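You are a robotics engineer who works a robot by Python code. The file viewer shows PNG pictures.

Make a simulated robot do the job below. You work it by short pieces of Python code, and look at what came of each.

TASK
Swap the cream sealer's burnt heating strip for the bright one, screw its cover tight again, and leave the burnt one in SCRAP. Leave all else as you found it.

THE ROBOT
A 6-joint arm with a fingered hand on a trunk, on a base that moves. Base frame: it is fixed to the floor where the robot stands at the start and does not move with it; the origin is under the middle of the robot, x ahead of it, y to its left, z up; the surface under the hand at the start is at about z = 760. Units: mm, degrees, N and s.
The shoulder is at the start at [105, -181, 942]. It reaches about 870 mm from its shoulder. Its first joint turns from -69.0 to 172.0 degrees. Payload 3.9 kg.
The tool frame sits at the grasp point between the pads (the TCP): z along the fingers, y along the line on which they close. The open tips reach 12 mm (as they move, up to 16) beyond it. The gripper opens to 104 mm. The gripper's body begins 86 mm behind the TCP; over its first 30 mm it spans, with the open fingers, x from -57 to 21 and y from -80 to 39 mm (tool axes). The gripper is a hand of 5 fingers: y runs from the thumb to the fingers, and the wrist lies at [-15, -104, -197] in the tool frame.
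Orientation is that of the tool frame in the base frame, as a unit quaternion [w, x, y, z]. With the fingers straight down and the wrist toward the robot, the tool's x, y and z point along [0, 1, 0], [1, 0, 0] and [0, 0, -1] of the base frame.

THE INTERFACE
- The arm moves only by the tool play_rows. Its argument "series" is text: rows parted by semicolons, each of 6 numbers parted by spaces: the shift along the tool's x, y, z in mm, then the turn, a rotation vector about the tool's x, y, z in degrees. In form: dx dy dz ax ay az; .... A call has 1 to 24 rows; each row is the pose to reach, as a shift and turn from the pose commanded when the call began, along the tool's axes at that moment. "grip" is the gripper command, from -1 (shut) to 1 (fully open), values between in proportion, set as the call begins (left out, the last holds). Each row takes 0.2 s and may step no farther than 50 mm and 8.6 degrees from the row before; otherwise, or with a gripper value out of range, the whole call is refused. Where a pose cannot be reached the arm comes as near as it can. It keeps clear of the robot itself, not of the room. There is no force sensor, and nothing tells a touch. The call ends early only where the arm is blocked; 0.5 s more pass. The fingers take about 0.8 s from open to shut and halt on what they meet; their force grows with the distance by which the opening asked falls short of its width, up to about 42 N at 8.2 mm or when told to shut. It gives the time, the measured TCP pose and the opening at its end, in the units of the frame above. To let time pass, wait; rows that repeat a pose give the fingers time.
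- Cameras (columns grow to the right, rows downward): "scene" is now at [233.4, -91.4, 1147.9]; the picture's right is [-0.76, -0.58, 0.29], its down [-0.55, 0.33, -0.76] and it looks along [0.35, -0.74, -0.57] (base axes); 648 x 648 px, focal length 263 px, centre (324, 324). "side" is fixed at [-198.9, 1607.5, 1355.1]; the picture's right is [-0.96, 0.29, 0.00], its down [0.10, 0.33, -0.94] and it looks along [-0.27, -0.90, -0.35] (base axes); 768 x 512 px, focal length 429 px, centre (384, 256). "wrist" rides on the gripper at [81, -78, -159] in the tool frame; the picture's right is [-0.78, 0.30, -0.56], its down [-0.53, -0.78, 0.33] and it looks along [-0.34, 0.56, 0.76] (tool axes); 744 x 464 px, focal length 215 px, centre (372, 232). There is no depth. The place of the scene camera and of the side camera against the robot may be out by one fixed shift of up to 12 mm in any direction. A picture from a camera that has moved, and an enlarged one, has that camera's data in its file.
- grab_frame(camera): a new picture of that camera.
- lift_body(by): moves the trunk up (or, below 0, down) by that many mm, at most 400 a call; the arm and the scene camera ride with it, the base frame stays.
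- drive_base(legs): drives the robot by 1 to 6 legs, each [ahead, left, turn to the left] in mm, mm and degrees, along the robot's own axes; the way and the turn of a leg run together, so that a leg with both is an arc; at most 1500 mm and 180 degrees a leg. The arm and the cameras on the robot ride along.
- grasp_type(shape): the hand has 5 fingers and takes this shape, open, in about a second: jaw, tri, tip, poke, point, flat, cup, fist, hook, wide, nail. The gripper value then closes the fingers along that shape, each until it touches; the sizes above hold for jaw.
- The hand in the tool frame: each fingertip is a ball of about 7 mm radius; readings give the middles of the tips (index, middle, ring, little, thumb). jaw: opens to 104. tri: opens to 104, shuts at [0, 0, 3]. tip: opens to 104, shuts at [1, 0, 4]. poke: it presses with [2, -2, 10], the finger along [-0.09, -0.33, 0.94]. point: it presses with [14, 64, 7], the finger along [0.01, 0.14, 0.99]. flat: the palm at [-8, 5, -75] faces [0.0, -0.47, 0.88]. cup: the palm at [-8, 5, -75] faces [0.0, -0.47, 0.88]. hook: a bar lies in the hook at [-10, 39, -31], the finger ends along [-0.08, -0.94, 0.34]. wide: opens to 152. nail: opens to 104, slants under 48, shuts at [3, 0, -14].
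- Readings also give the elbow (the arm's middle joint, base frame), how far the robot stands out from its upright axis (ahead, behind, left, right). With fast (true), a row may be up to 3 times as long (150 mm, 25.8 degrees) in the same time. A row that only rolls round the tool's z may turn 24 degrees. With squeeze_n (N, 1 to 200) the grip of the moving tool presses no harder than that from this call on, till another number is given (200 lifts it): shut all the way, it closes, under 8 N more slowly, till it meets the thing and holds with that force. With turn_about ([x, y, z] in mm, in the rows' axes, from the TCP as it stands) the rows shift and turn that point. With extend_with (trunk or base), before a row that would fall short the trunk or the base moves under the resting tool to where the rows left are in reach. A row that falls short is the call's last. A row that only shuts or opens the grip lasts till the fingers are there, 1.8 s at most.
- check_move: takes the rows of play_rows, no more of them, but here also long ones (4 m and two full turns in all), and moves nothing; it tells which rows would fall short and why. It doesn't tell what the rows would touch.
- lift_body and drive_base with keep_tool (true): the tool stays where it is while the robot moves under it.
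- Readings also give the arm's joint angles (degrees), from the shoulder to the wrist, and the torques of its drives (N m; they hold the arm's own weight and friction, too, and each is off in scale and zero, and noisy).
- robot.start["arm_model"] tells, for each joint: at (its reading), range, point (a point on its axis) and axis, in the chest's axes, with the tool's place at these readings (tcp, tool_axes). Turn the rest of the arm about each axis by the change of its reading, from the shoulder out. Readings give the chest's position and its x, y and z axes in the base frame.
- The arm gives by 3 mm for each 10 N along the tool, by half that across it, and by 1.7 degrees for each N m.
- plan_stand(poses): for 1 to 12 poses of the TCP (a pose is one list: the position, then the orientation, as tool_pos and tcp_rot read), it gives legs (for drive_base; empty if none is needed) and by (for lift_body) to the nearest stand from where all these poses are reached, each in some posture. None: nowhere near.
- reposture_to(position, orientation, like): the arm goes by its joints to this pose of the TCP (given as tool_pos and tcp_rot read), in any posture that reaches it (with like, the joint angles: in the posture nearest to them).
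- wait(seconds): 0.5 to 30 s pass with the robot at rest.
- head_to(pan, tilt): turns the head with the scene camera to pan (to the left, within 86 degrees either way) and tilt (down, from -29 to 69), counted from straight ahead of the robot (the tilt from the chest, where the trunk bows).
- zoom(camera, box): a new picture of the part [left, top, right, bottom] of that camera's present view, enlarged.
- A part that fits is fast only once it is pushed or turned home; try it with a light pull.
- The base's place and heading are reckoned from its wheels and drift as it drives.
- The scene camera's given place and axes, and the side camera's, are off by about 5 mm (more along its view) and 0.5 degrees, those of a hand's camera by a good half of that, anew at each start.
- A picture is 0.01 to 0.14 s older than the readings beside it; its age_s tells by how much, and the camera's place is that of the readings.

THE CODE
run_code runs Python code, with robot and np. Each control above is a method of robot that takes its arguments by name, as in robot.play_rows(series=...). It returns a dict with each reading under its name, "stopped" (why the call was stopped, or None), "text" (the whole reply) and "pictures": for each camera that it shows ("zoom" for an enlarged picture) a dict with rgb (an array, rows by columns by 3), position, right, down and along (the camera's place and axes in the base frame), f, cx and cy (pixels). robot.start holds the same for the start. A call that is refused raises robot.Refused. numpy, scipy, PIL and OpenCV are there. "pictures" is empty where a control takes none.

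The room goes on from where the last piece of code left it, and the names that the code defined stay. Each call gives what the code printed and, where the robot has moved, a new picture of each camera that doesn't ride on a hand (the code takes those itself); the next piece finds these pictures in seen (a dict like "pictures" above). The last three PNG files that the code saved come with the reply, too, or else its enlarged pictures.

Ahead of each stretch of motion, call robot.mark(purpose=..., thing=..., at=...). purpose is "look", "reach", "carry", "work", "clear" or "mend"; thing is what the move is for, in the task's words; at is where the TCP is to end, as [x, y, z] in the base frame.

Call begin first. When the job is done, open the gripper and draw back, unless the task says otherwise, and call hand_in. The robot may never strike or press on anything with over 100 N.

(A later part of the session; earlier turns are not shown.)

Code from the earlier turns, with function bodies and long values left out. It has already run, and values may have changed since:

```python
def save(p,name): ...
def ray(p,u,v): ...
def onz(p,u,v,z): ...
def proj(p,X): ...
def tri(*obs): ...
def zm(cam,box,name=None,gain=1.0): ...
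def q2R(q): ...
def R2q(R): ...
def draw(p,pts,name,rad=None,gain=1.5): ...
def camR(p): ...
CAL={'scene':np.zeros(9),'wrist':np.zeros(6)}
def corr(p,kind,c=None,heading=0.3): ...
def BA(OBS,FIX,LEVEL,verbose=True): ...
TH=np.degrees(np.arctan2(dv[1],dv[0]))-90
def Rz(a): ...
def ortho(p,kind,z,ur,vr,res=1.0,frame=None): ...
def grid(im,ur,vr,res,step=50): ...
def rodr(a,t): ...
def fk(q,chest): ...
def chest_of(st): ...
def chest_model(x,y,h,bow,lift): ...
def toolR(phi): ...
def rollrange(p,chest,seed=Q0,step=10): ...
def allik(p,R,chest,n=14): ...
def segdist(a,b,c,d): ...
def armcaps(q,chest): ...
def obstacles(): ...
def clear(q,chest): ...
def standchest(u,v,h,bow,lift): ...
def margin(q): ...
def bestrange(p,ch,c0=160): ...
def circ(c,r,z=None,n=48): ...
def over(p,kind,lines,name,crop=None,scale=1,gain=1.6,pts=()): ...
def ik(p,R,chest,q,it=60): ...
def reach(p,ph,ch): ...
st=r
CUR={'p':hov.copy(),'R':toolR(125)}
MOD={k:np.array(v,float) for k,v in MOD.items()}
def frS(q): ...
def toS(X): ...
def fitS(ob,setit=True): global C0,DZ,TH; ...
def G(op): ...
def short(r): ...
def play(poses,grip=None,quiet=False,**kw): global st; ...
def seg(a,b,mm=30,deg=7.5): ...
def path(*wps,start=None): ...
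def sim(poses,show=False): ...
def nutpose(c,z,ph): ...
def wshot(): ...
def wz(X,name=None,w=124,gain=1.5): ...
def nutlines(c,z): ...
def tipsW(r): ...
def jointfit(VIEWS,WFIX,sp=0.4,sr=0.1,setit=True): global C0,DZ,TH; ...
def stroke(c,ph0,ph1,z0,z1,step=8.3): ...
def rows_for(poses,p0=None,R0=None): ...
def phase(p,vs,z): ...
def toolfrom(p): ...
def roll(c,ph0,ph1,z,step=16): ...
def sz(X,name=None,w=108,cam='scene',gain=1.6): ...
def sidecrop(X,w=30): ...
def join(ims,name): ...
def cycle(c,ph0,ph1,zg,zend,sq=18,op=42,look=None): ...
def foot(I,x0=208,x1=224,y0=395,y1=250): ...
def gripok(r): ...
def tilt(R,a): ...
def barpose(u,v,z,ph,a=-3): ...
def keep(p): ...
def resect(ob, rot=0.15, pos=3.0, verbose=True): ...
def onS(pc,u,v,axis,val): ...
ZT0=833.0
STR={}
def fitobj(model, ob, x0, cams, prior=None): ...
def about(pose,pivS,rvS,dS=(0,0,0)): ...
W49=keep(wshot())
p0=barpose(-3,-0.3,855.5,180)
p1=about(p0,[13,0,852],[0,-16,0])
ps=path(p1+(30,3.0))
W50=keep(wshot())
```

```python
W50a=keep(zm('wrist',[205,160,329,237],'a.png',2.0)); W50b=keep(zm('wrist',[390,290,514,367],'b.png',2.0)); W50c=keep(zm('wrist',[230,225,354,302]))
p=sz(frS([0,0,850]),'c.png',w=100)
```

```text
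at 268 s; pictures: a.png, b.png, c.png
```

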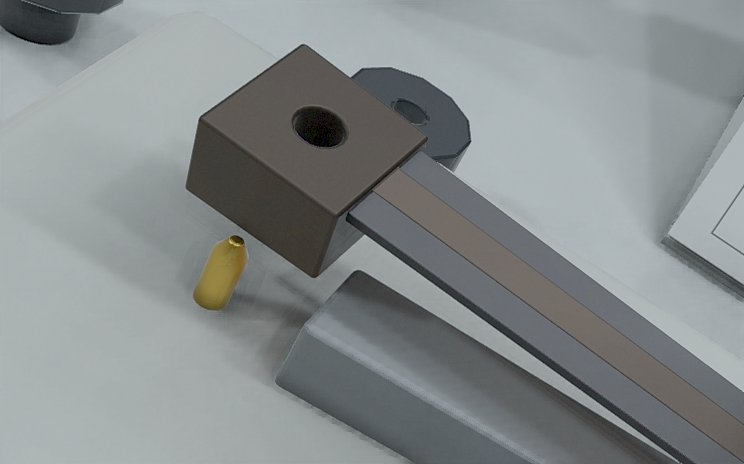

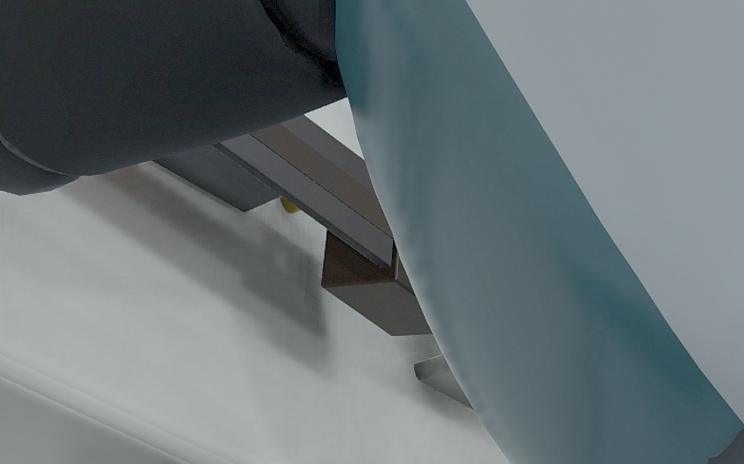

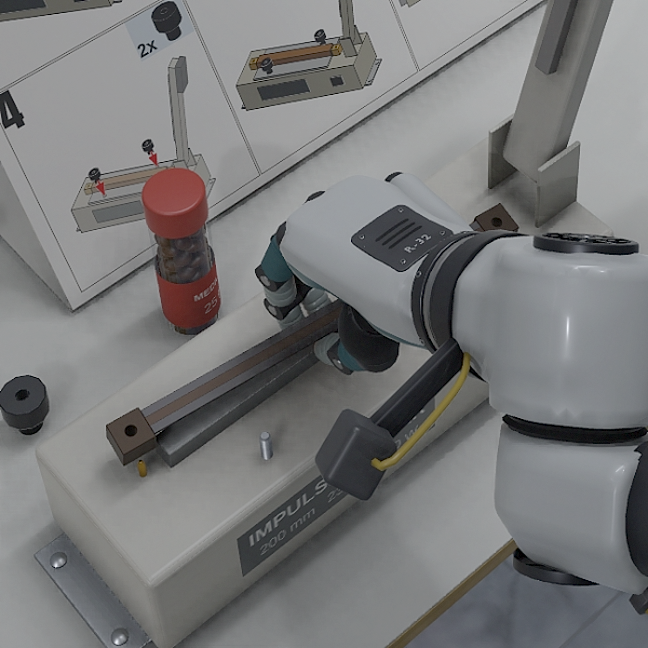

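```python
MOD.update(pinL=np.array([0,112,845.5]),pinR=np.array([0,-112,845.5]),pinLfoot=np.array([0,112,ZT0]))
x=resect([('bedNL',W50a,275,381),('pinLfoot',W50a,210,296),('cheekNfoot',W50b,415,370),('bedNR',W50b,245,212),('studA',W50,427/2.2+100,359/2.2+100)])
cams={id(p):corr(p,'wrist',CAL['wrist']+x) for p in (W50a,W50b)}
print('pin tip',onS(cams[id(W50a)],236,241,0,0),'bed top',onS(cams[id(W50a)],305,326,0,-7.5),onS(cams[id(W50a)],359,270,2,843.3))
t,R=fitobj(STR,[('hL',W50a,319,127),('LFO',W50a,303,43),('LFI',W50a,428,139),('LNI',W50a,334,216),('LNO',W50a,199,119),('LNOb',W50a,186,187),('LNIb',W50a,315,278),
 ('RNIb',W50b,322,287),('RNOb',W50b,394,336),('RFIb',W50b,328,222)][:-1],[0,0,847,0,0,-5],cams)
print('holes',R@[0,112,0]+t,R@[0,-112,0]+t)
print([toS(x) for x in tipsW(st)])
```

```text
resect [-0.07, 0.01, 1.98, 0.05, -0.08, 0.08] res px [1.7, 2.8, -1.2, -3.3, -0.4, -0.3, 0.1, 0.4, -0.7, -0.1]
pin tip [  0.  111.7 843.4] bed top [ -7.5  99.2 844.6] [  7.   99.2 843.3]
pose [-2.14, -0.92, 846.01, -0.82, -13.3, -6.58] res px [-1.2, 1.0, 0.9, 1.8, 0.5, -0.4, 1.5, 1.6, -0.7, -0.5, -0.6, -1.8, -0.2, -1.5, -0.3, -1.3, 0.4, 1.0]
holes [ 10.8 110.3 845.9] [ -15.1 -112.2  846.1]
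[array([  7.5,   8.7, 851.7]), array([  5.2,  -8.1, 853.3]), array([-30.1, -25.5, 911.6]), array([-31.6, -37. , 915.2]), array([-14. ,  -0.8, 846.4])]
at 268 s; pictures: none, as the robot has not moved
```

```python
p1=about((CUR['p'],CUR['R']),[0,0,850],[0,0,0],[2.5,0,-1.5])
play([p1,p1,p1],grip=G(28))
SD15=sz(frS([0,0,845]),'a.png',w=50,cam='side')
W51a=keep(zm('wrist',[195,170,319,247],'b.png',2.0)); W51b=keep(zm('wrist',[380,290,504,367],'c.png',2.0)); W51=keep(wshot())
```

```text
t 268.7 stop None S [ -1.4   0.6 849.3] phi 179.9 err [-0.3  1.  -0.1] [0.  0.1 0.1] open 27.2
  tips [[9.0, 19.9, 3.8], [-8.1, 21.4, 3.8], [-0.4, -20.9, 2.9]] q [-21.8, 41.7, 0.0, 84.5, -6.5, -13.1, 55.8] tq [2.87, 11.4, -0.58, 4.49, -0.56, 0.43, 0.01]
at 269 s; pictures: scene, side, a.png, b.png, c.png
```

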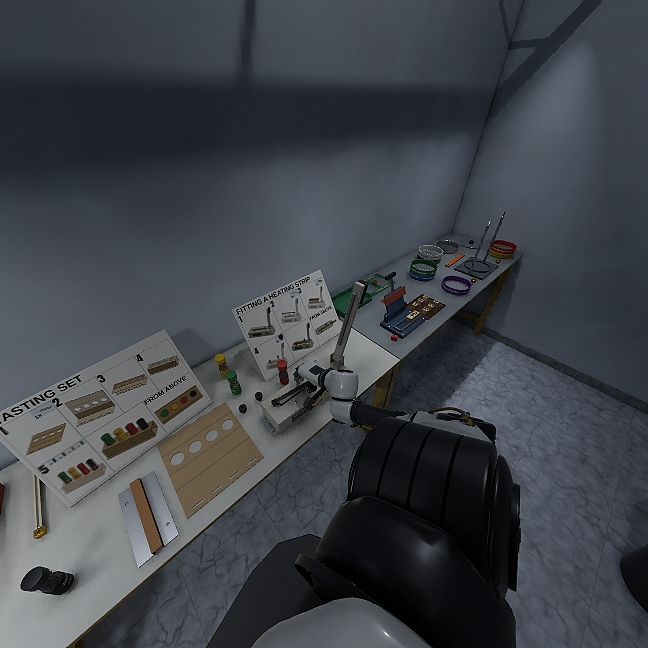

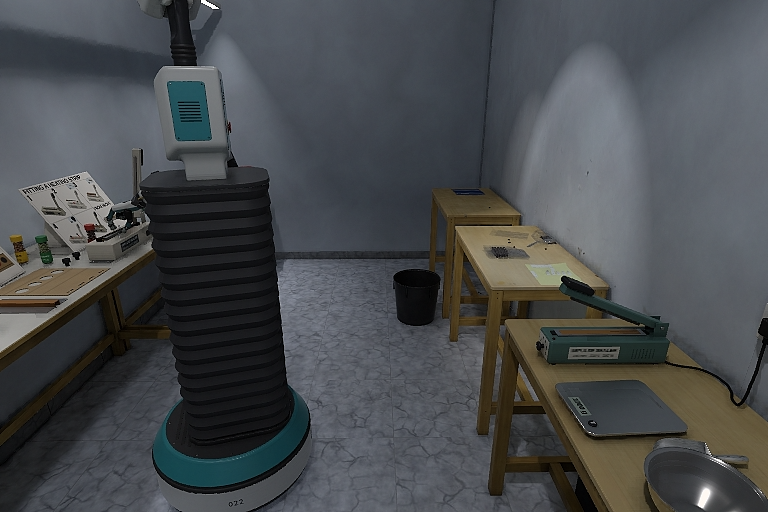

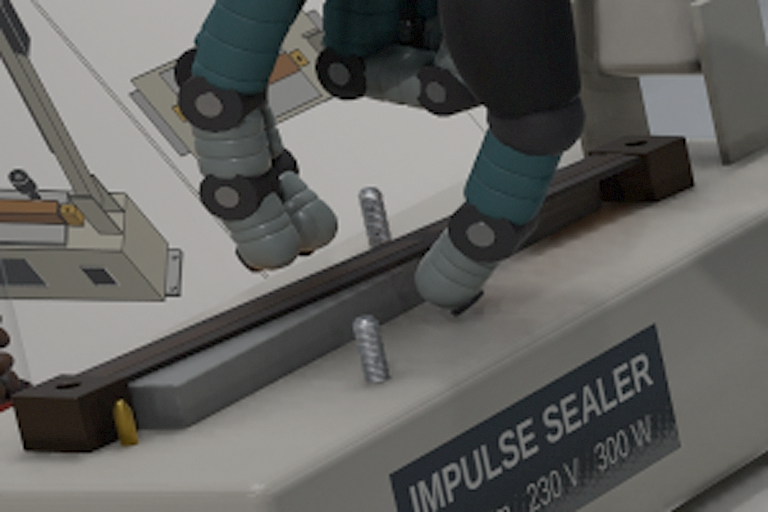

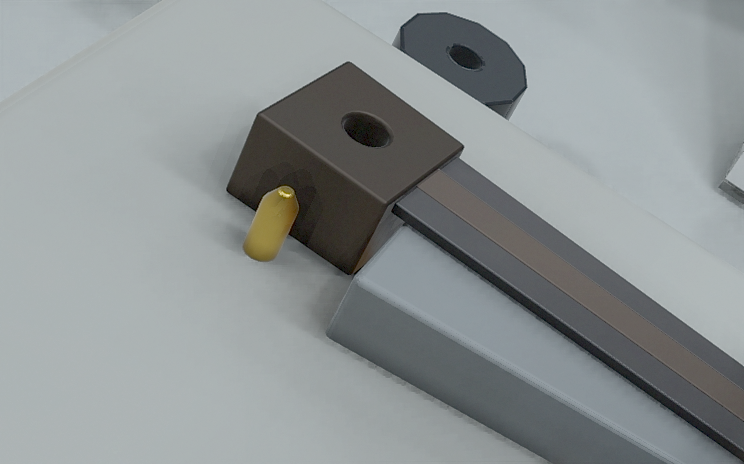

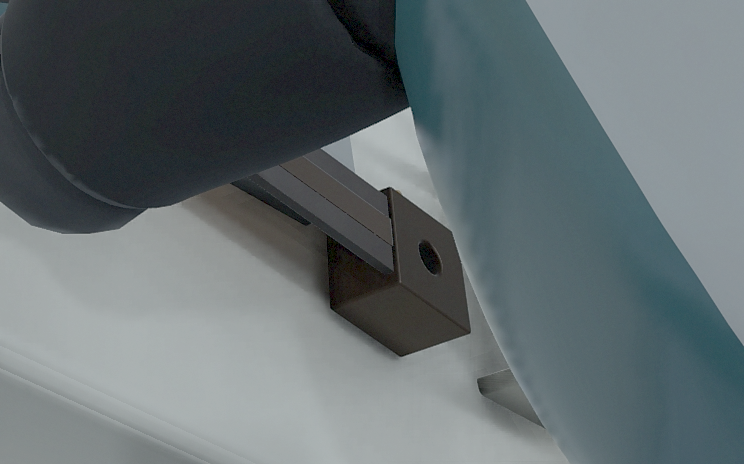

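```python
x=resect([('bedNL',W51a,327,334),('pinLfoot',W51a,260,249),('cheekNfoot',W51b,478,386),('bedNR',W51b,308,224)])
cams={id(p):corr(p,'wrist',CAL['wrist']+x) for p in (W51a,W51b)}
print('pin tip',onS(cams[id(W51a)],285,191,0,0))
t,R=fitobj(STR,[('hL',W51a,366,129),('LFO',W51a,348,61),('LFI',W51a,464,147),('LNI',W51a,385,205),('LNO',W51a,259,113),('LNOb',W51a,226,190),('LNIb',W51a,352,275),
 ('hR',W51b,430,258),('RNI',W51b,398,283),('RNO',W51b,471,333),('RFI',W51b,390,188),('RNIb',W51b,331,309),('RNOb',W51b,401,356)],[0,0,833,0,0,-6],cams)
print('holes',R@[0,112,0]+t,R@[0,-112,0]+t)
yaw=np.degrees(np.arctan2(R[1,0],R[0,0])); print(yaw)
robot.mark(purpose='mend',thing='burnt heating strip: grip anew',at=[float(v) for v in frS([t[0],t[1],852.8])])
gp=barpose(t[0]+0.8,t[1],852.6,180+yaw); GP=(t.copy(),yaw)
play(path(gp+(10,5.5)))
play([gp],grip=-1,squeeze_n=14)
SD16=sz(frS([0,0,845]),'a.png',w=40,cam='side')
W52=keep(zm('wrist',[310,240,434,317],'c.png',2.0))
```

```text
resect [0.05, -0.1, 2.67, 0.06, -0.1, 0.03] res px [0.9, 2.9, -0.7, -4.3, 0.2, -1.7, -0.5, 2.1]
pin tip [ -0.  111.9 843.6]
pose [0.35, -1.34, 833.04, -0.05, 0.25, -6.65] res px [-0.5, 1.4, 0.8, -0.0, 1.9, 0.0, 1.2, 1.3, -2.8, 0.9, -0.1, -3.3, -0.9, -1.8, -0.9, 0.6, -0.3, -0.4, -0.5, 1.3, -2.0, -2.7, 1.8, -1.3, 3.5, 1.2]
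holes [ 13.3 109.9 832.9] [ -12.6 -112.6  833.2]
-6.647309976353824
t 270.1 stop None S [  0.6  -0.7 853.5] phi 173.6 err [-0.3  0.8  0.9] [-0.   0.2 -0.2] open 27.9
  tips [[9.0, 19.9, 3.8], [-8.1, 21.4, 3.8], [-0.2, -22.0, 3.0]] q [-14.6, 44.0, 0.0, 91.3, 21.0, -41.0, 35.9] tq [5.74, 12.75, -0.4, 5.3, -1.02, 0.58, 0.05]
t 271.6 stop None S [  0.8  -0.2 854. ] phi 173.8 err [-0.   1.2  1.4] [-0.2  0.2 -0.5] open 5.2
  tips [[8.1, 5.0, 2.8], [-9.0, 7.0, 4.3], [-0.2, -7.9, 1.9]] q [-14.6, 44.0, 0.0, 91.4, 20.8, -40.9, 36.0] tq [4.21, 10.36, -0.75, 3.59, -0.79, 0.08, -0.07]
at 272 s; pictures: scene, side, a.png, c.png
```

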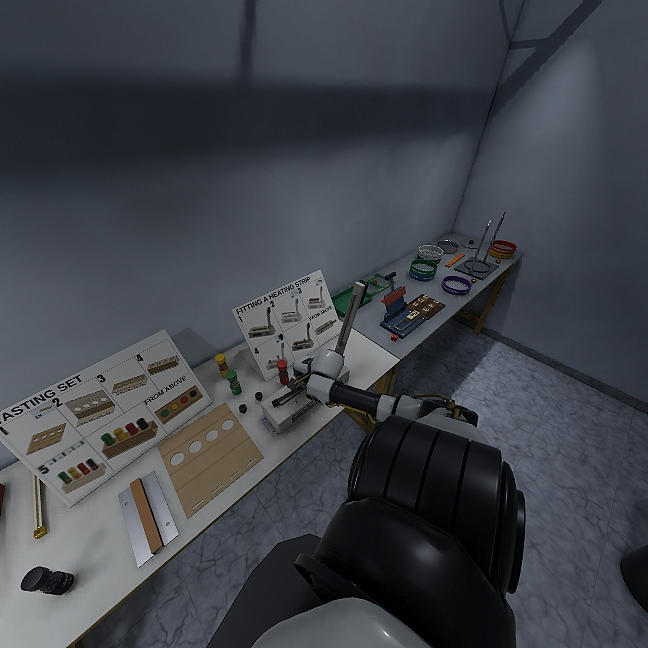

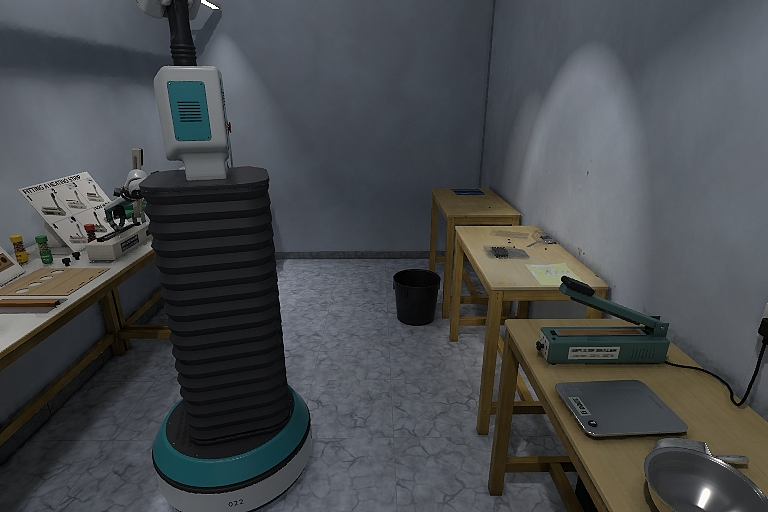

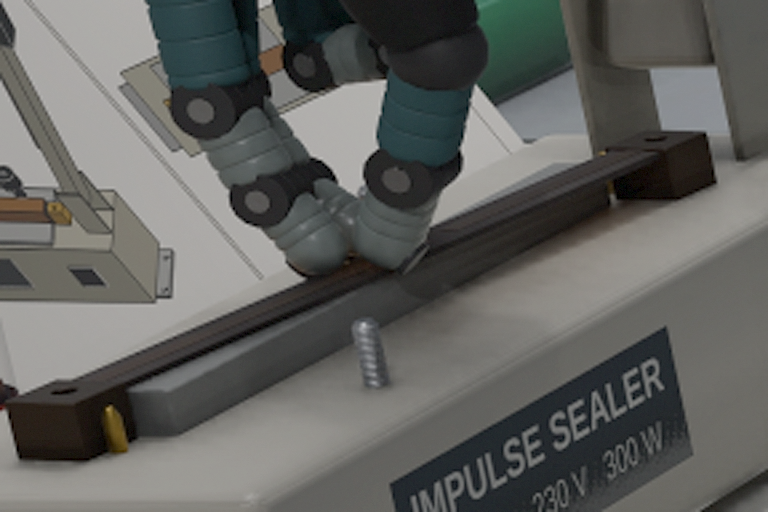

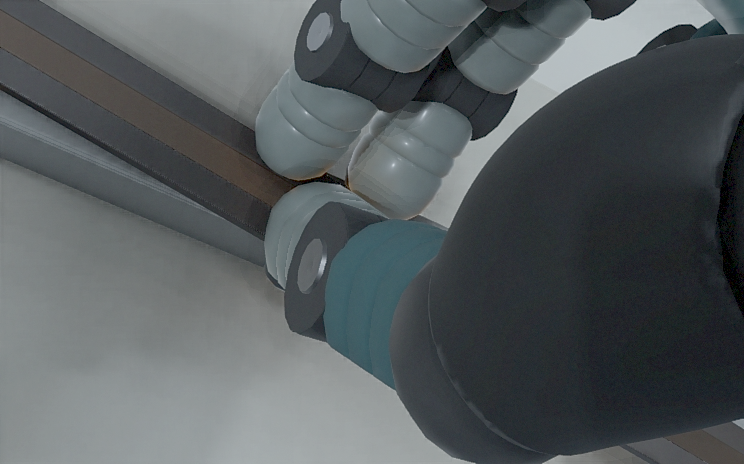

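```python
robot.mark(purpose='carry',thing='burnt heating strip: to SCRAP',at=[float(x) for x in frS([225,885,790])])
t,yaw=GP
play(path(barpose(t[0]+0.8,t[1],860,180+yaw)+(2.5,),barpose(t[0]+0.8,t[1],876,180+yaw)+(5.5,)))
SD17=sz(frS([0,0,855]),'a.png',w=50,cam='side')
W53=keep(wshot()); over(W53,'wrist',[],'b.png',crop=(100,100,500,400),scale=2.2)
```

```text
t 273.4 stop None S [ -0.5  -0.8 875.4] phi 173.6 err [-1.4  1.  -0.6] [-0.   0.2 -0.2] open 1.8
  tips [[7.9, 3.1, 3.2], [-8.8, 3.2, 1.5], [-0.2, -4.3, 1.2]] q [-16.9, 48.0, 0.0, 95.3, 21.8, -42.5, 39.9] tq [5.11, 12.65, -0.43, 5.08, -1.06, 0.52, 0.02]
at 273 s; pictures: scene, side, a.png, b.png
```

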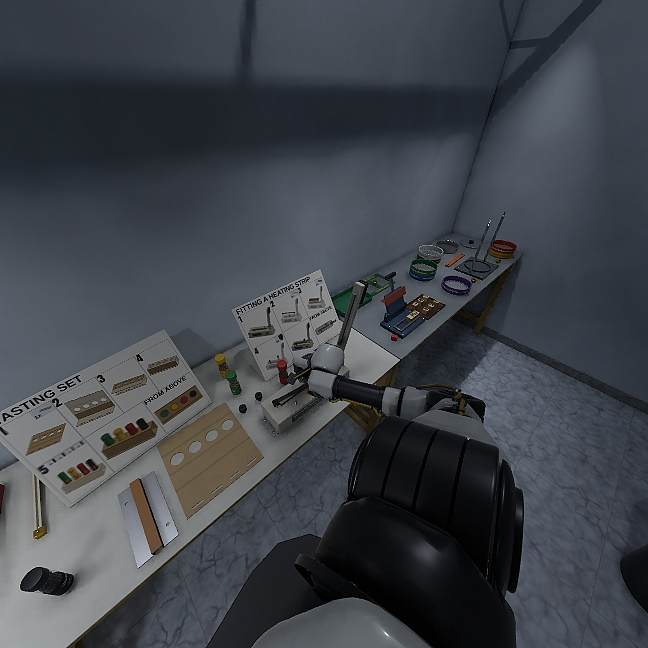

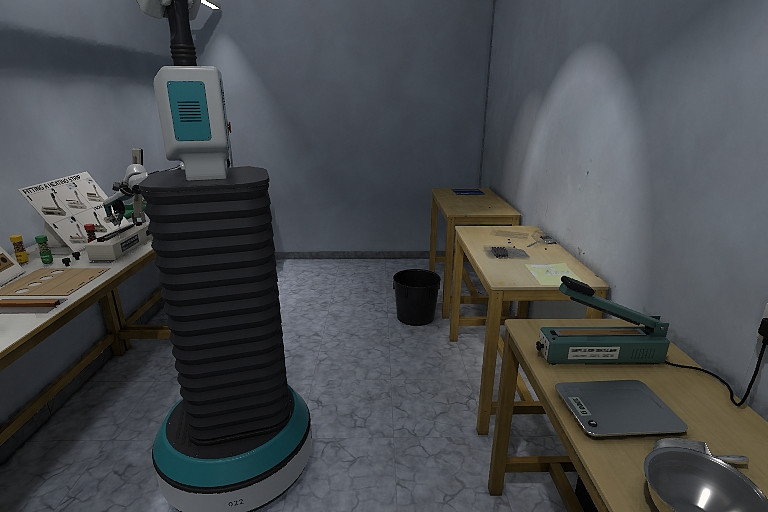

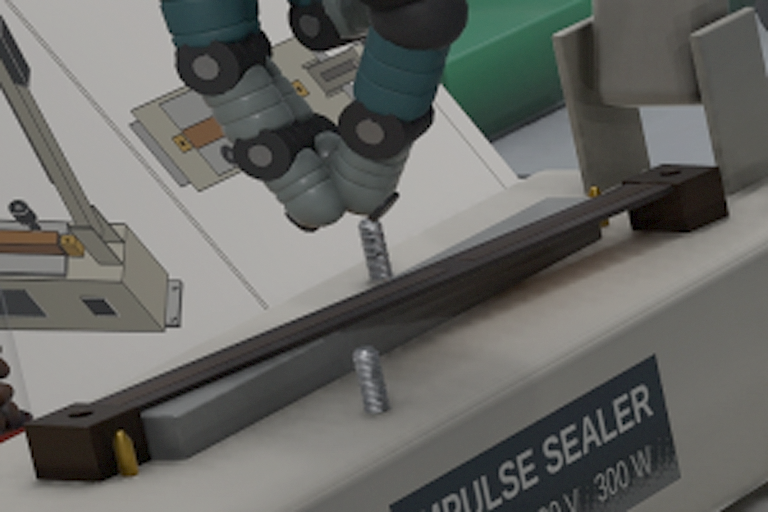

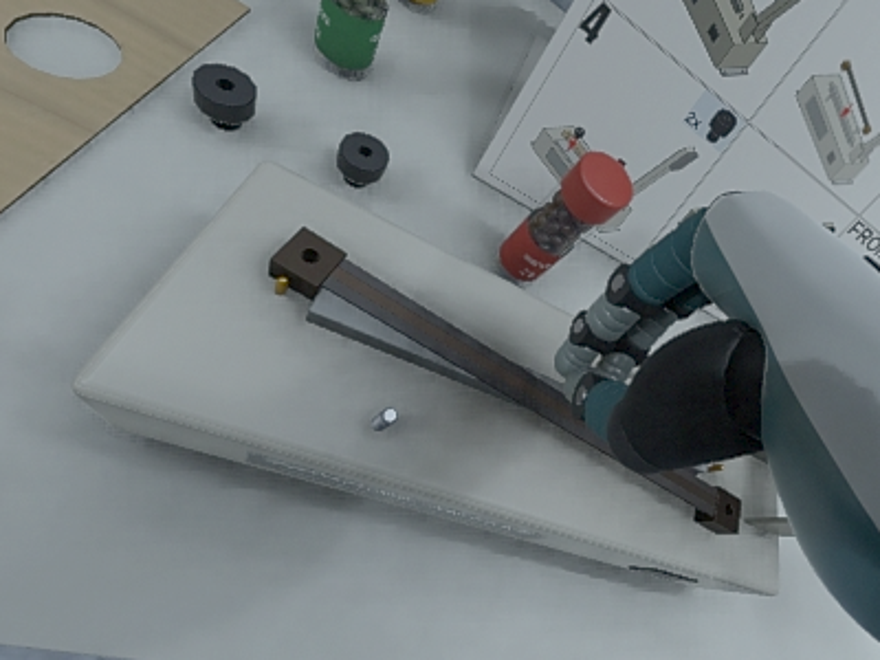

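```python
robot.mark(purpose='mend',thing='burnt heating strip: take it with the nail pinch',at=[float(v) for v in frS([0,0,845])])
r=robot.grasp_type(shape='nail'); st=r; print(r['text'])
W54a=keep(zm('wrist',[205,180,329,257],'b.png',2.0)); W54b=keep(zm('wrist',[370,290,494,367],'c.png',2.0)); W54=keep(wshot())
SD18=sz(frS([0,0,875]),'a.png',w=70,cam='side')
```

```text
clock: 274.4
tool_pos: [348.7, -333.6, 874.9]
tcp_rot: [0.021, 0.831, 0.556, 0.016]
opening: 94.0
shape: nail
fingertips: [[1.6, 53.9, 3.3], [-8.9, -4.1, -46.5], [-25.0, -6.2, -55.3], [-36.5, -7.6, -61.6], [0.8, -54.7, 2.8]]
joint angles: [-16.9, 48.0, 0.0, 95.3, 21.7, -42.6, 39.9]
joint torques: [5.27, 12.1, -0.54, 4.79, -1.15, 0.63, 0.04]
elbow: [-64.5, -243.9, 1133.4]
trunk travel left (down, up): [-457.0, 0.0]
robot x, y, heading: [-38.0, 179.7, 0.0]
stands out: [449.0, 306.0, 284.0, 582.0]
chest position: [-67.9, 178.0, 1352.2]
chest axes: [[1.0, 0.0002, 0.0003], [-0.0002, 1.0, 0.0039], [-0.0003, -0.0039, 1.0]]
head pan, tilt: [-58.0, 39.9]
at 275 s; pictures: scene, side, b.png, c.png, a.png
```

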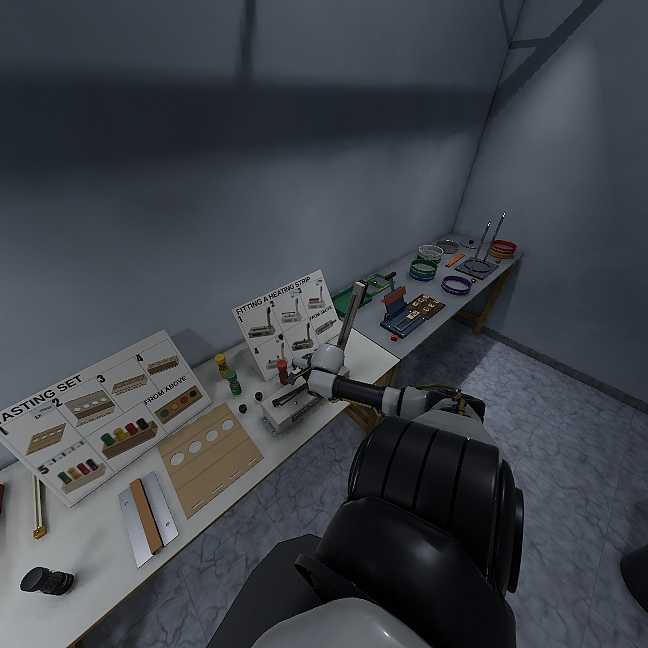

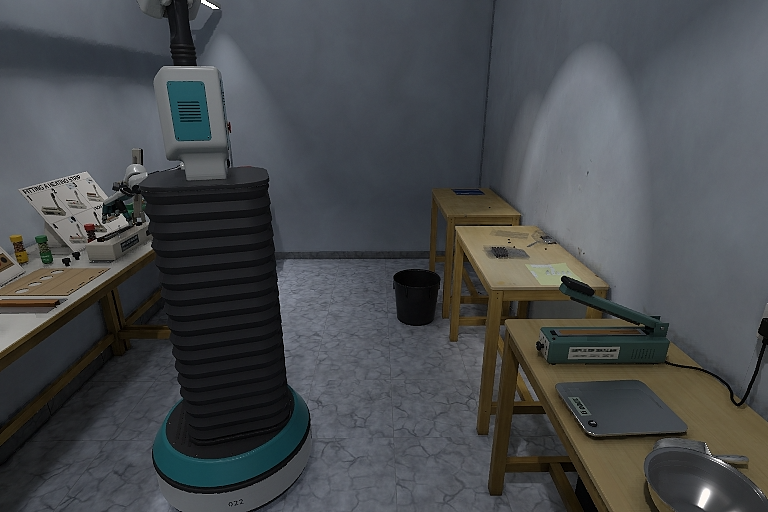

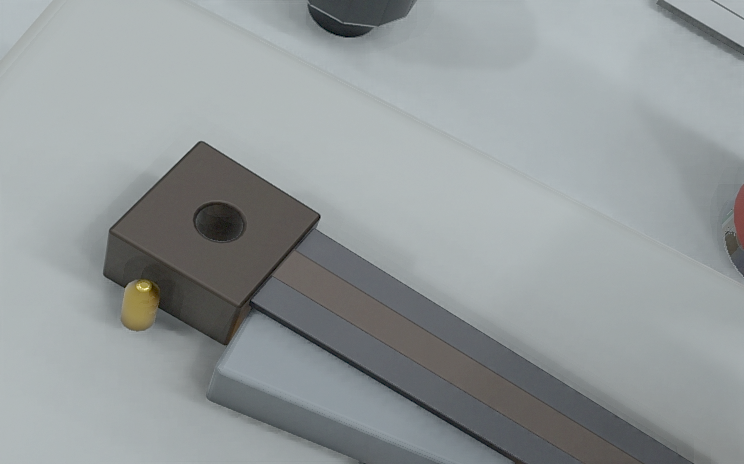

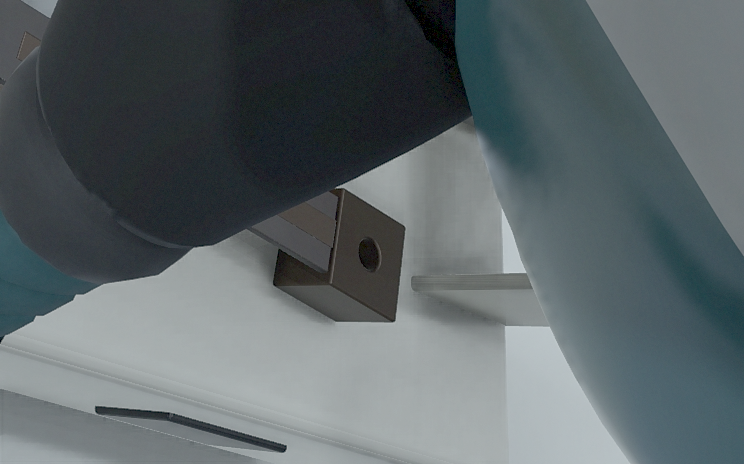

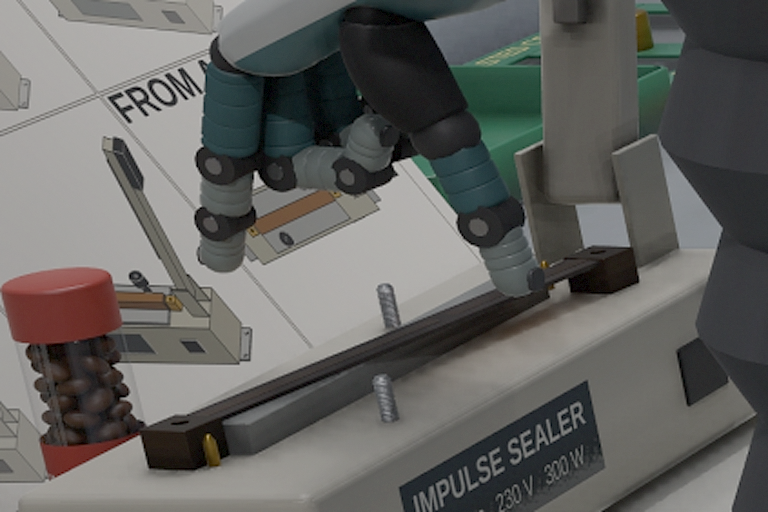

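```python
MOD['pinL'][2]=843.6; MOD['pinR'][2]=843.6
x=resect([('bedNL',W54a,207,398),('pinL',W54a,143,286),('cheekNfoot',W54b,412,283)])
cams={id(p):corr(p,'wrist',CAL['wrist']+x) for p in (W54a,W54b)}
t,R=fitobj(STR,[('hL',W54a,219,221),('LFO',W54a,201,141),('LFI',W54a,320,214),('LNI',W54a,239,307),('LNO',W54a,110,229),('LNOb',W54a,104,274),('LNIb',W54a,228,346),
 ('hR',W54b,370,254),('RNI',W54b,330,283),('RNO',W54b,395,321),('RFO',W54b,405,226),('RFI',W54b,344,189),('RNIb',W54b,274,286),('RNOb',W54b,335,321)],[0,0,833,0,0,-6],cams)
yaw=np.degrees(np.arctan2(R[1,0],R[0,0])); print('holes',R@[0,112,0]+t,R@[0,-112,0]+t,yaw); GP=(t.copy(),yaw)
def nailpose(u,v,z,ph,a=0,ox=2.5):
    R=tilt(toolR(ph),a); return (frS([u,v,z])-R@[ox,0,0],R)
play(path(nailpose(t[0]+0.5,t[1],858,180+yaw)+(5,)),grip=G(24))
SD19=sz(frS([0,0,855]),'a.png',w=32,cam='side',gain=2.0)
W55=keep(zm('wrist',[310,230,434,307],'c.png',2.0))
```

```text
resect [-0.83, -0.32, 0.9, 0.03, -0.06, -0.01] res px [1.2, 3.1, -0.9, -2.3, -0.3, -0.1]
pose [-5.15, -2.41, 832.28, -0.44, 0.42, -8.65] res px [-0.1, 0.6, 0.6, -0.8, 1.9, 1.4, 0.7, 0.3, -1.2, 1.2, -0.6, -1.1, -0.7, -1.4, -1.0, -0.1, -1.8, -0.1, 0.3, 1.5, 0.6, -0.1, -2.2, -3.0, 0.9, -1.2, 5.4, 1.7]
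holes [ 11.7 108.3 831.4] [ -22.  -113.1  833.2] -8.646700747962063
t 275.8 stop None S [ -5.1  -4.8 858.2] phi 171.6 err [-0.1  0.1  0.2] [-0.  -0.2 -0.3] open 34.0
  tips [[1.9, 21.8, -13.3], [-8.7, -4.0, -47.0], [2.7, -24.1, -15.1]] q [-14.4, 45.3, 0.0, 92.5, 22.5, -45.6, 37.4] tq [5.86, 12.11, -0.46, 4.93, -1.12, 0.67, 0.06]
at 276 s; pictures: scene, side, a.png, c.png
```

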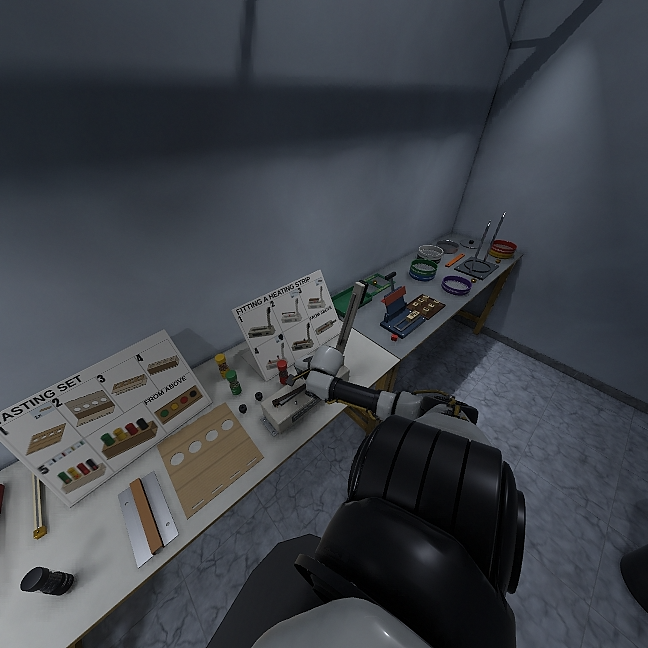

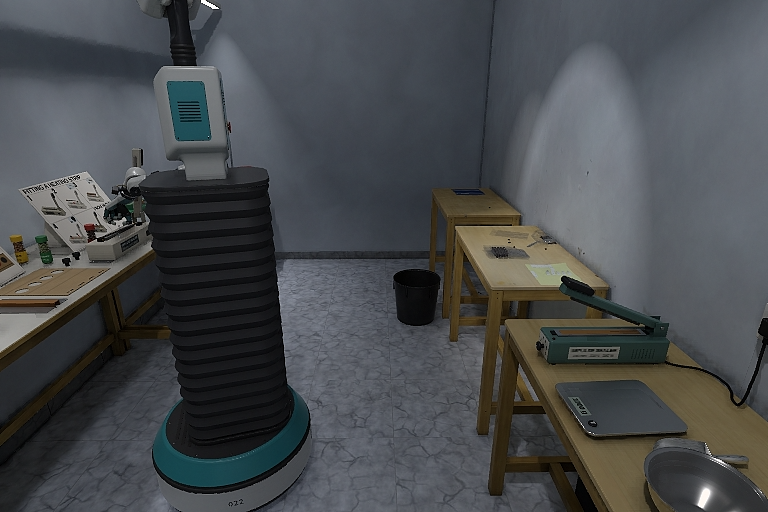

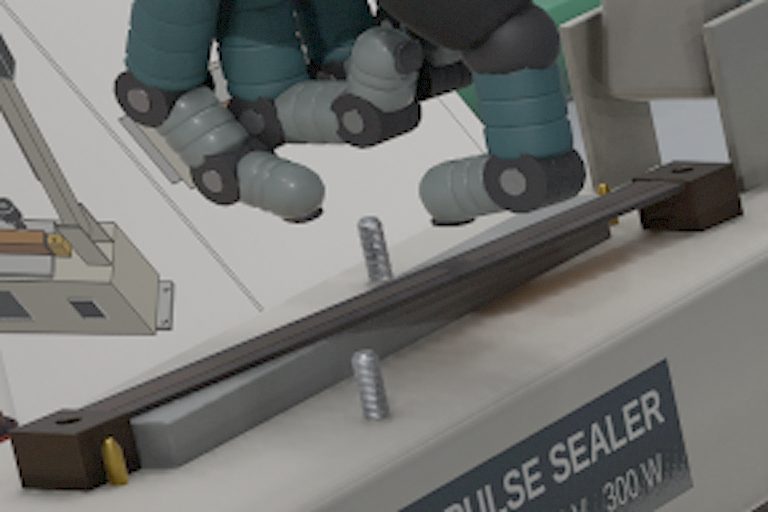

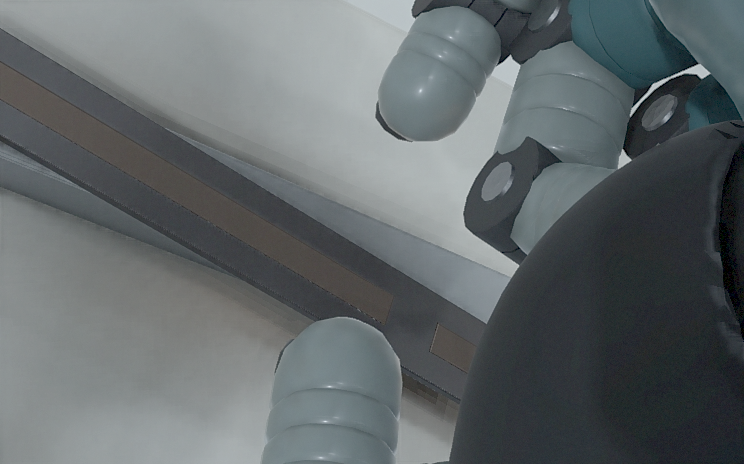

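```python
t,yaw=GP
def nailpose(u,v,z,ph,a=0):
    # (u,v,z): the middle between the two nails' undersides
    R=tilt(toolR(ph),a); return (frS([u,v,z])-R@[2.3,-1.0,-6.0],R)
play(path(nailpose(t[0]-1.0,t[1],847,180+yaw,-6)+(5,3)),grip=G(13))
SD20=sz(frS([0,0,850]),'a.png',w=24,cam='side',gain=2.0)
W56=keep(zm('wrist',[325,235,418,293],'c.png',2.0))
print([toS(x) for x in tipsW(st)], st['fingertips'])
```

```text
t 277.5 stop None S [ -5.6  -5.3 840.7] phi 171.6 err [-0.8 -0.1 -0.4] [-0.1  0.2 -0.3] open 12.8
  tips [[2.8, 14.6, -14.3], [-8.7, -4.0, -47.0], [1.4, -13.5, -14.7]] q [-16.4, 41.8, 0.0, 89.6, 13.6, -36.2, 41.5] tq [5.27, 11.34, -0.47, 5.18, -1.02, 0.57, 0.01]
[array([  7.6,  -4.5, 856.5]), array([-15.8, -12.7, 887. ]), array([-21.2, -28.4, 895. ]), array([-25.4, -39.6, 901.2]), array([-20.3,  -1.8, 853.9])] [[2.8, 14.6, -14.3], [-8.7, -4.0, -47.0], [-25.0, -6.2, -55.3], [-36.6, -8.0, -61.8], [1.4, -13.5, -14.7]]
at 278 s; pictures: scene, side, a.png, c.png
```

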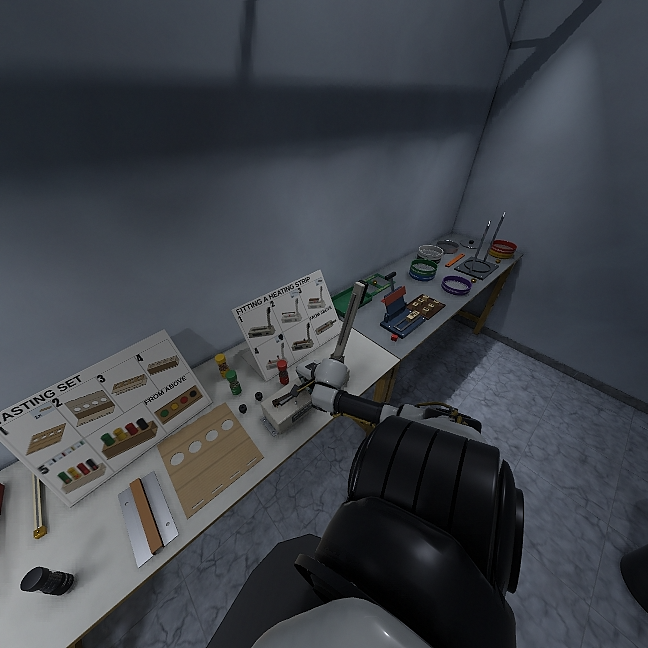

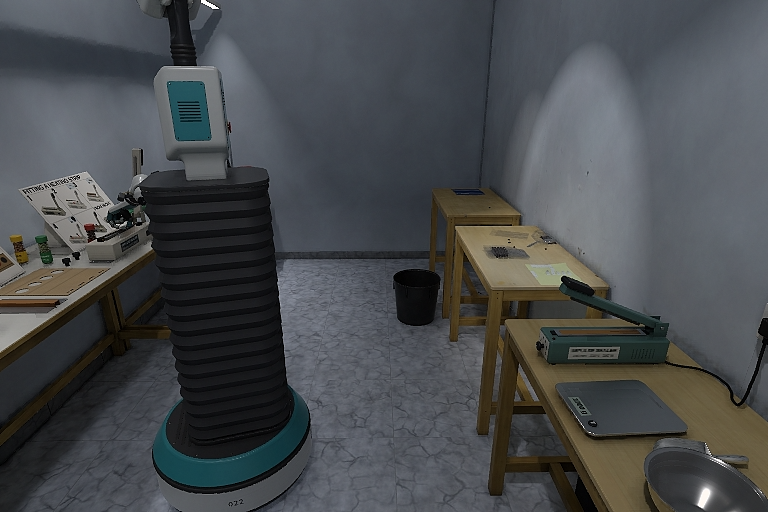

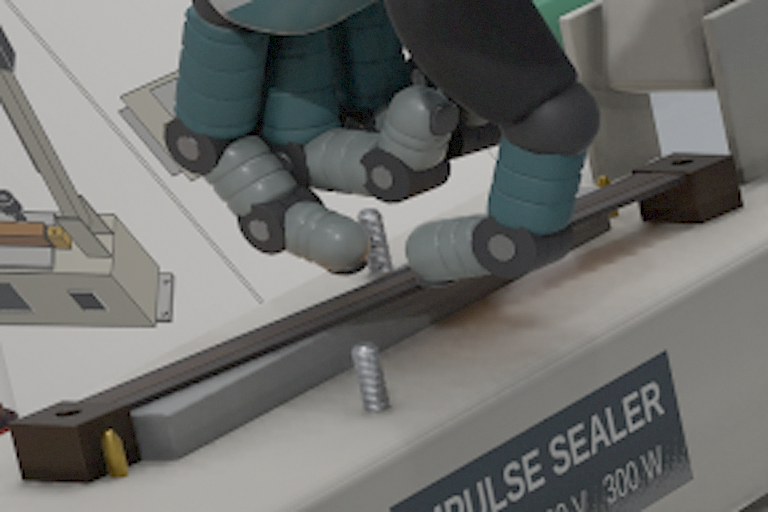

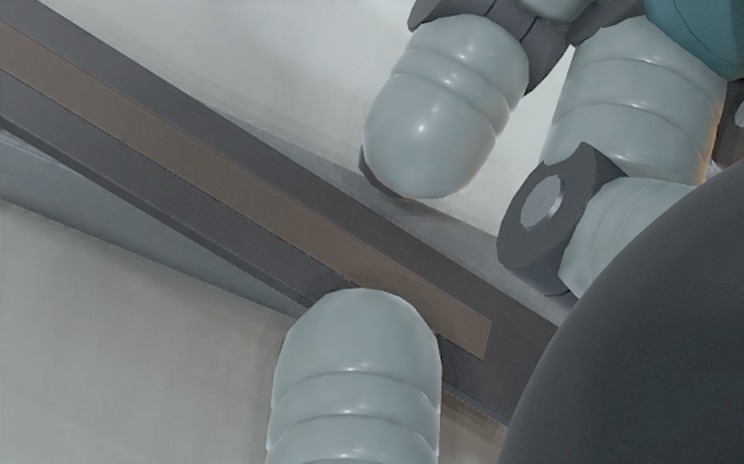

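```python
play(path(nailpose(t[0]-0.3,t[1],841.3,180+yaw,-6)+(2,3)))
SD21=sz(frS([0,0,850]),'a.png',w=24,cam='side',gain=2.0)
play([(CUR['p'],CUR['R'])],grip=-1,squeeze_n=6)
SD22=sz(frS([0,0,850]),'b.png',w=24,cam='side',gain=2.0)
W57=keep(zm('wrist',[325,235,418,293],'c.png',2.0))
print([toS(x) for x in tipsW(st)], st['fingertips'])
```

```text
t 278.5 stop None S [ -5.6  -4.7 835.5] phi 171.6 err [-1.3  0.6  0.1] [-0.1  0.2 -0.3] open 12.8
  tips [[2.7, 13.9, -12.8], [-8.7, -4.0, -47.0], [1.4, -13.5, -14.7]] q [-15.6, 40.9, 0.0, 88.3, 13.6, -35.8, 40.4] tq [5.37, 11.44, -0.5, 5.45, -1.08, 0.68, 0.06]
t 279.6 stop None S [ -5.3  -5.8 836. ] phi 171.6 err [-1.3 -0.6  0.6] [-0.1  0.2 -0.3] open 9.0
  tips [[2.8, 9.5, -12.8], [-8.8, -4.0, -51.9], [2.9, -13.1, -14.8]] q [-15.7, 41.0, 0.0, 88.4, 13.6, -35.6, 40.5] tq [3.97, 11.58, -0.57, 4.87, -0.93, 0.31, 0.01]
[array([  3.1,  -4.3, 849.8]), array([-16. , -13.3, 887.2]), array([-22.2, -28.4, 894.7]), array([-25. , -39.2, 900.9]), array([-19.3,  -0.9, 849.4])] [[2.8, 9.5, -12.8], [-8.8, -4.0, -51.9], [-24.6, -7.1, -59.8], [-35.7, -7.7, -66.2], [2.9, -13.1, -14.8]]
at 280 s; pictures: scene, side, a.png, b.png, c.png
```

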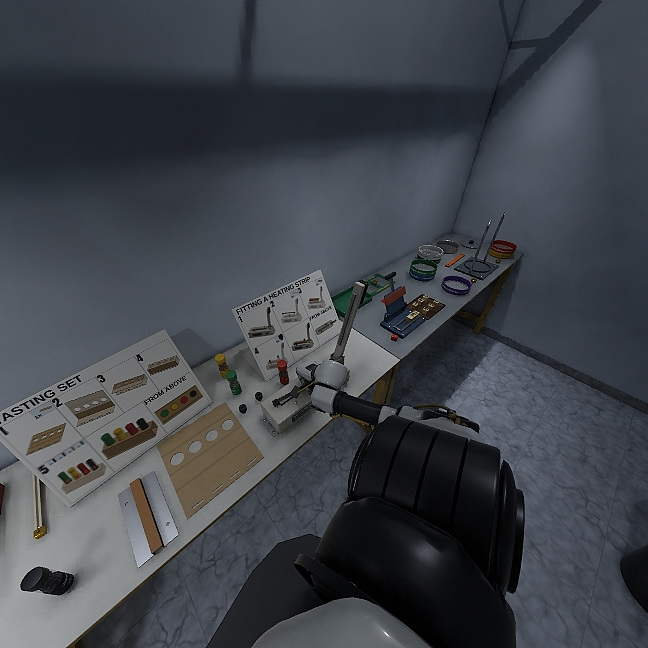

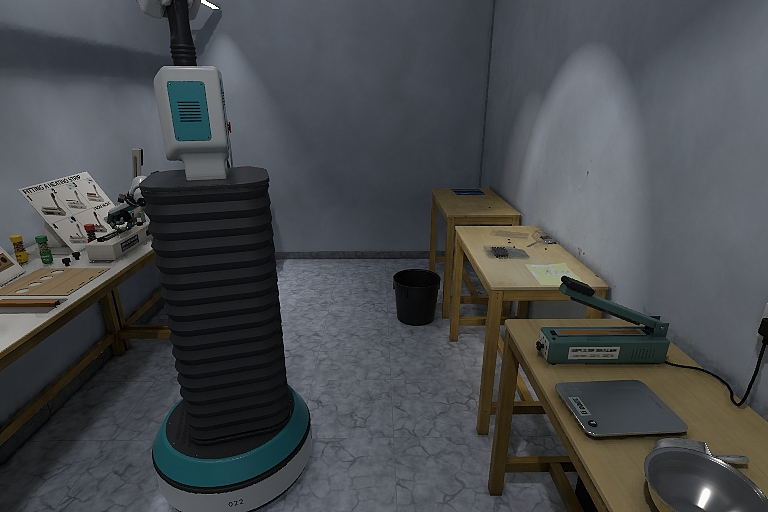

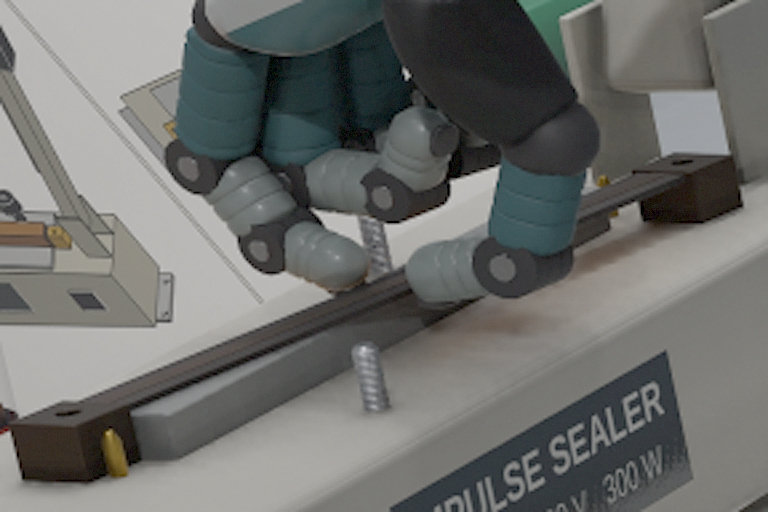

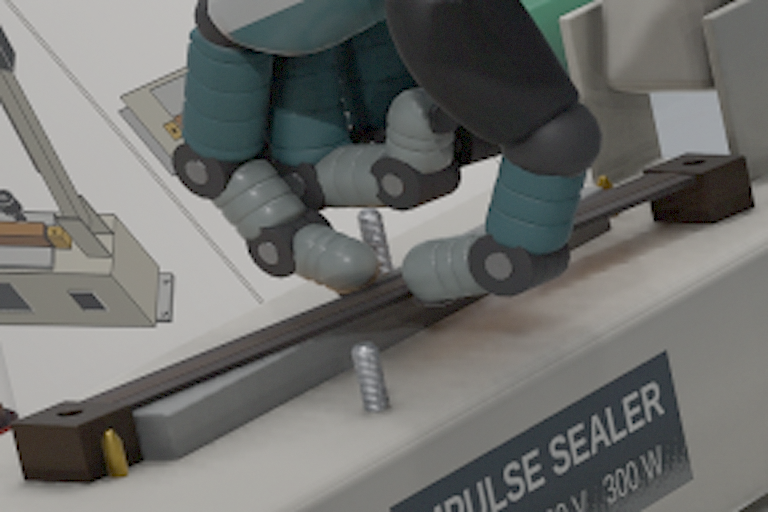

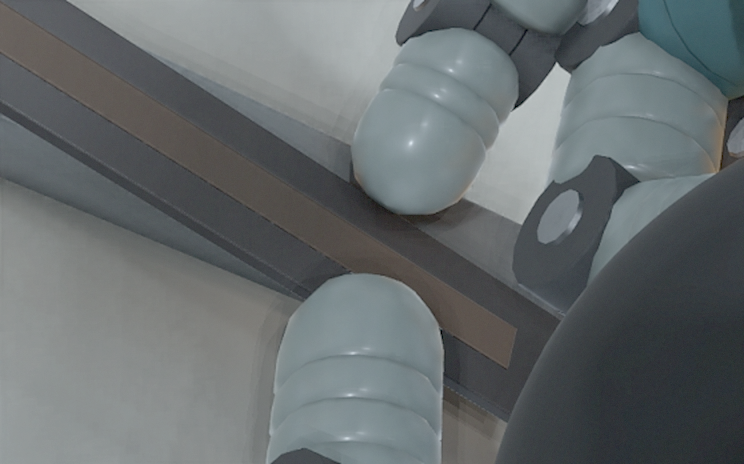

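```python
robot.mark(purpose='carry',thing='burnt heating strip: to SCRAP',at=[float(x) for x in frS([225,885,790])])
p0=(CUR['p'].copy(),CUR['R'].copy())
play([p0]+path((p0[0]+[0,0,8],p0[1],2.0)),grip=-1,squeeze_n=11)
SD23=sz(frS([0,0,850]),'b.png',w=24,cam='side',gain=2.0)
W58=keep(zm('wrist',[325,235,418,293],'c.png',2.0))
```

```text
t 281.2 stop None S [ -4.3  -4.3 842. ] phi 171.6 err [ 0.1  0.6 -1.4] [-0.1  0.2 -0.3] open 8.6
  tips [[2.8, 9.5, -12.8], [-8.4, -2.5, -55.2], [2.9, -13.1, -14.8]] q [-16.4, 42.0, 0.0, 89.9, 13.7, -36.6, 41.7] tq [5.11, 12.1, -0.73, 5.31, -1.07, 0.68, 0.02]
at 281 s; pictures: scene, side, b.png, c.png
```

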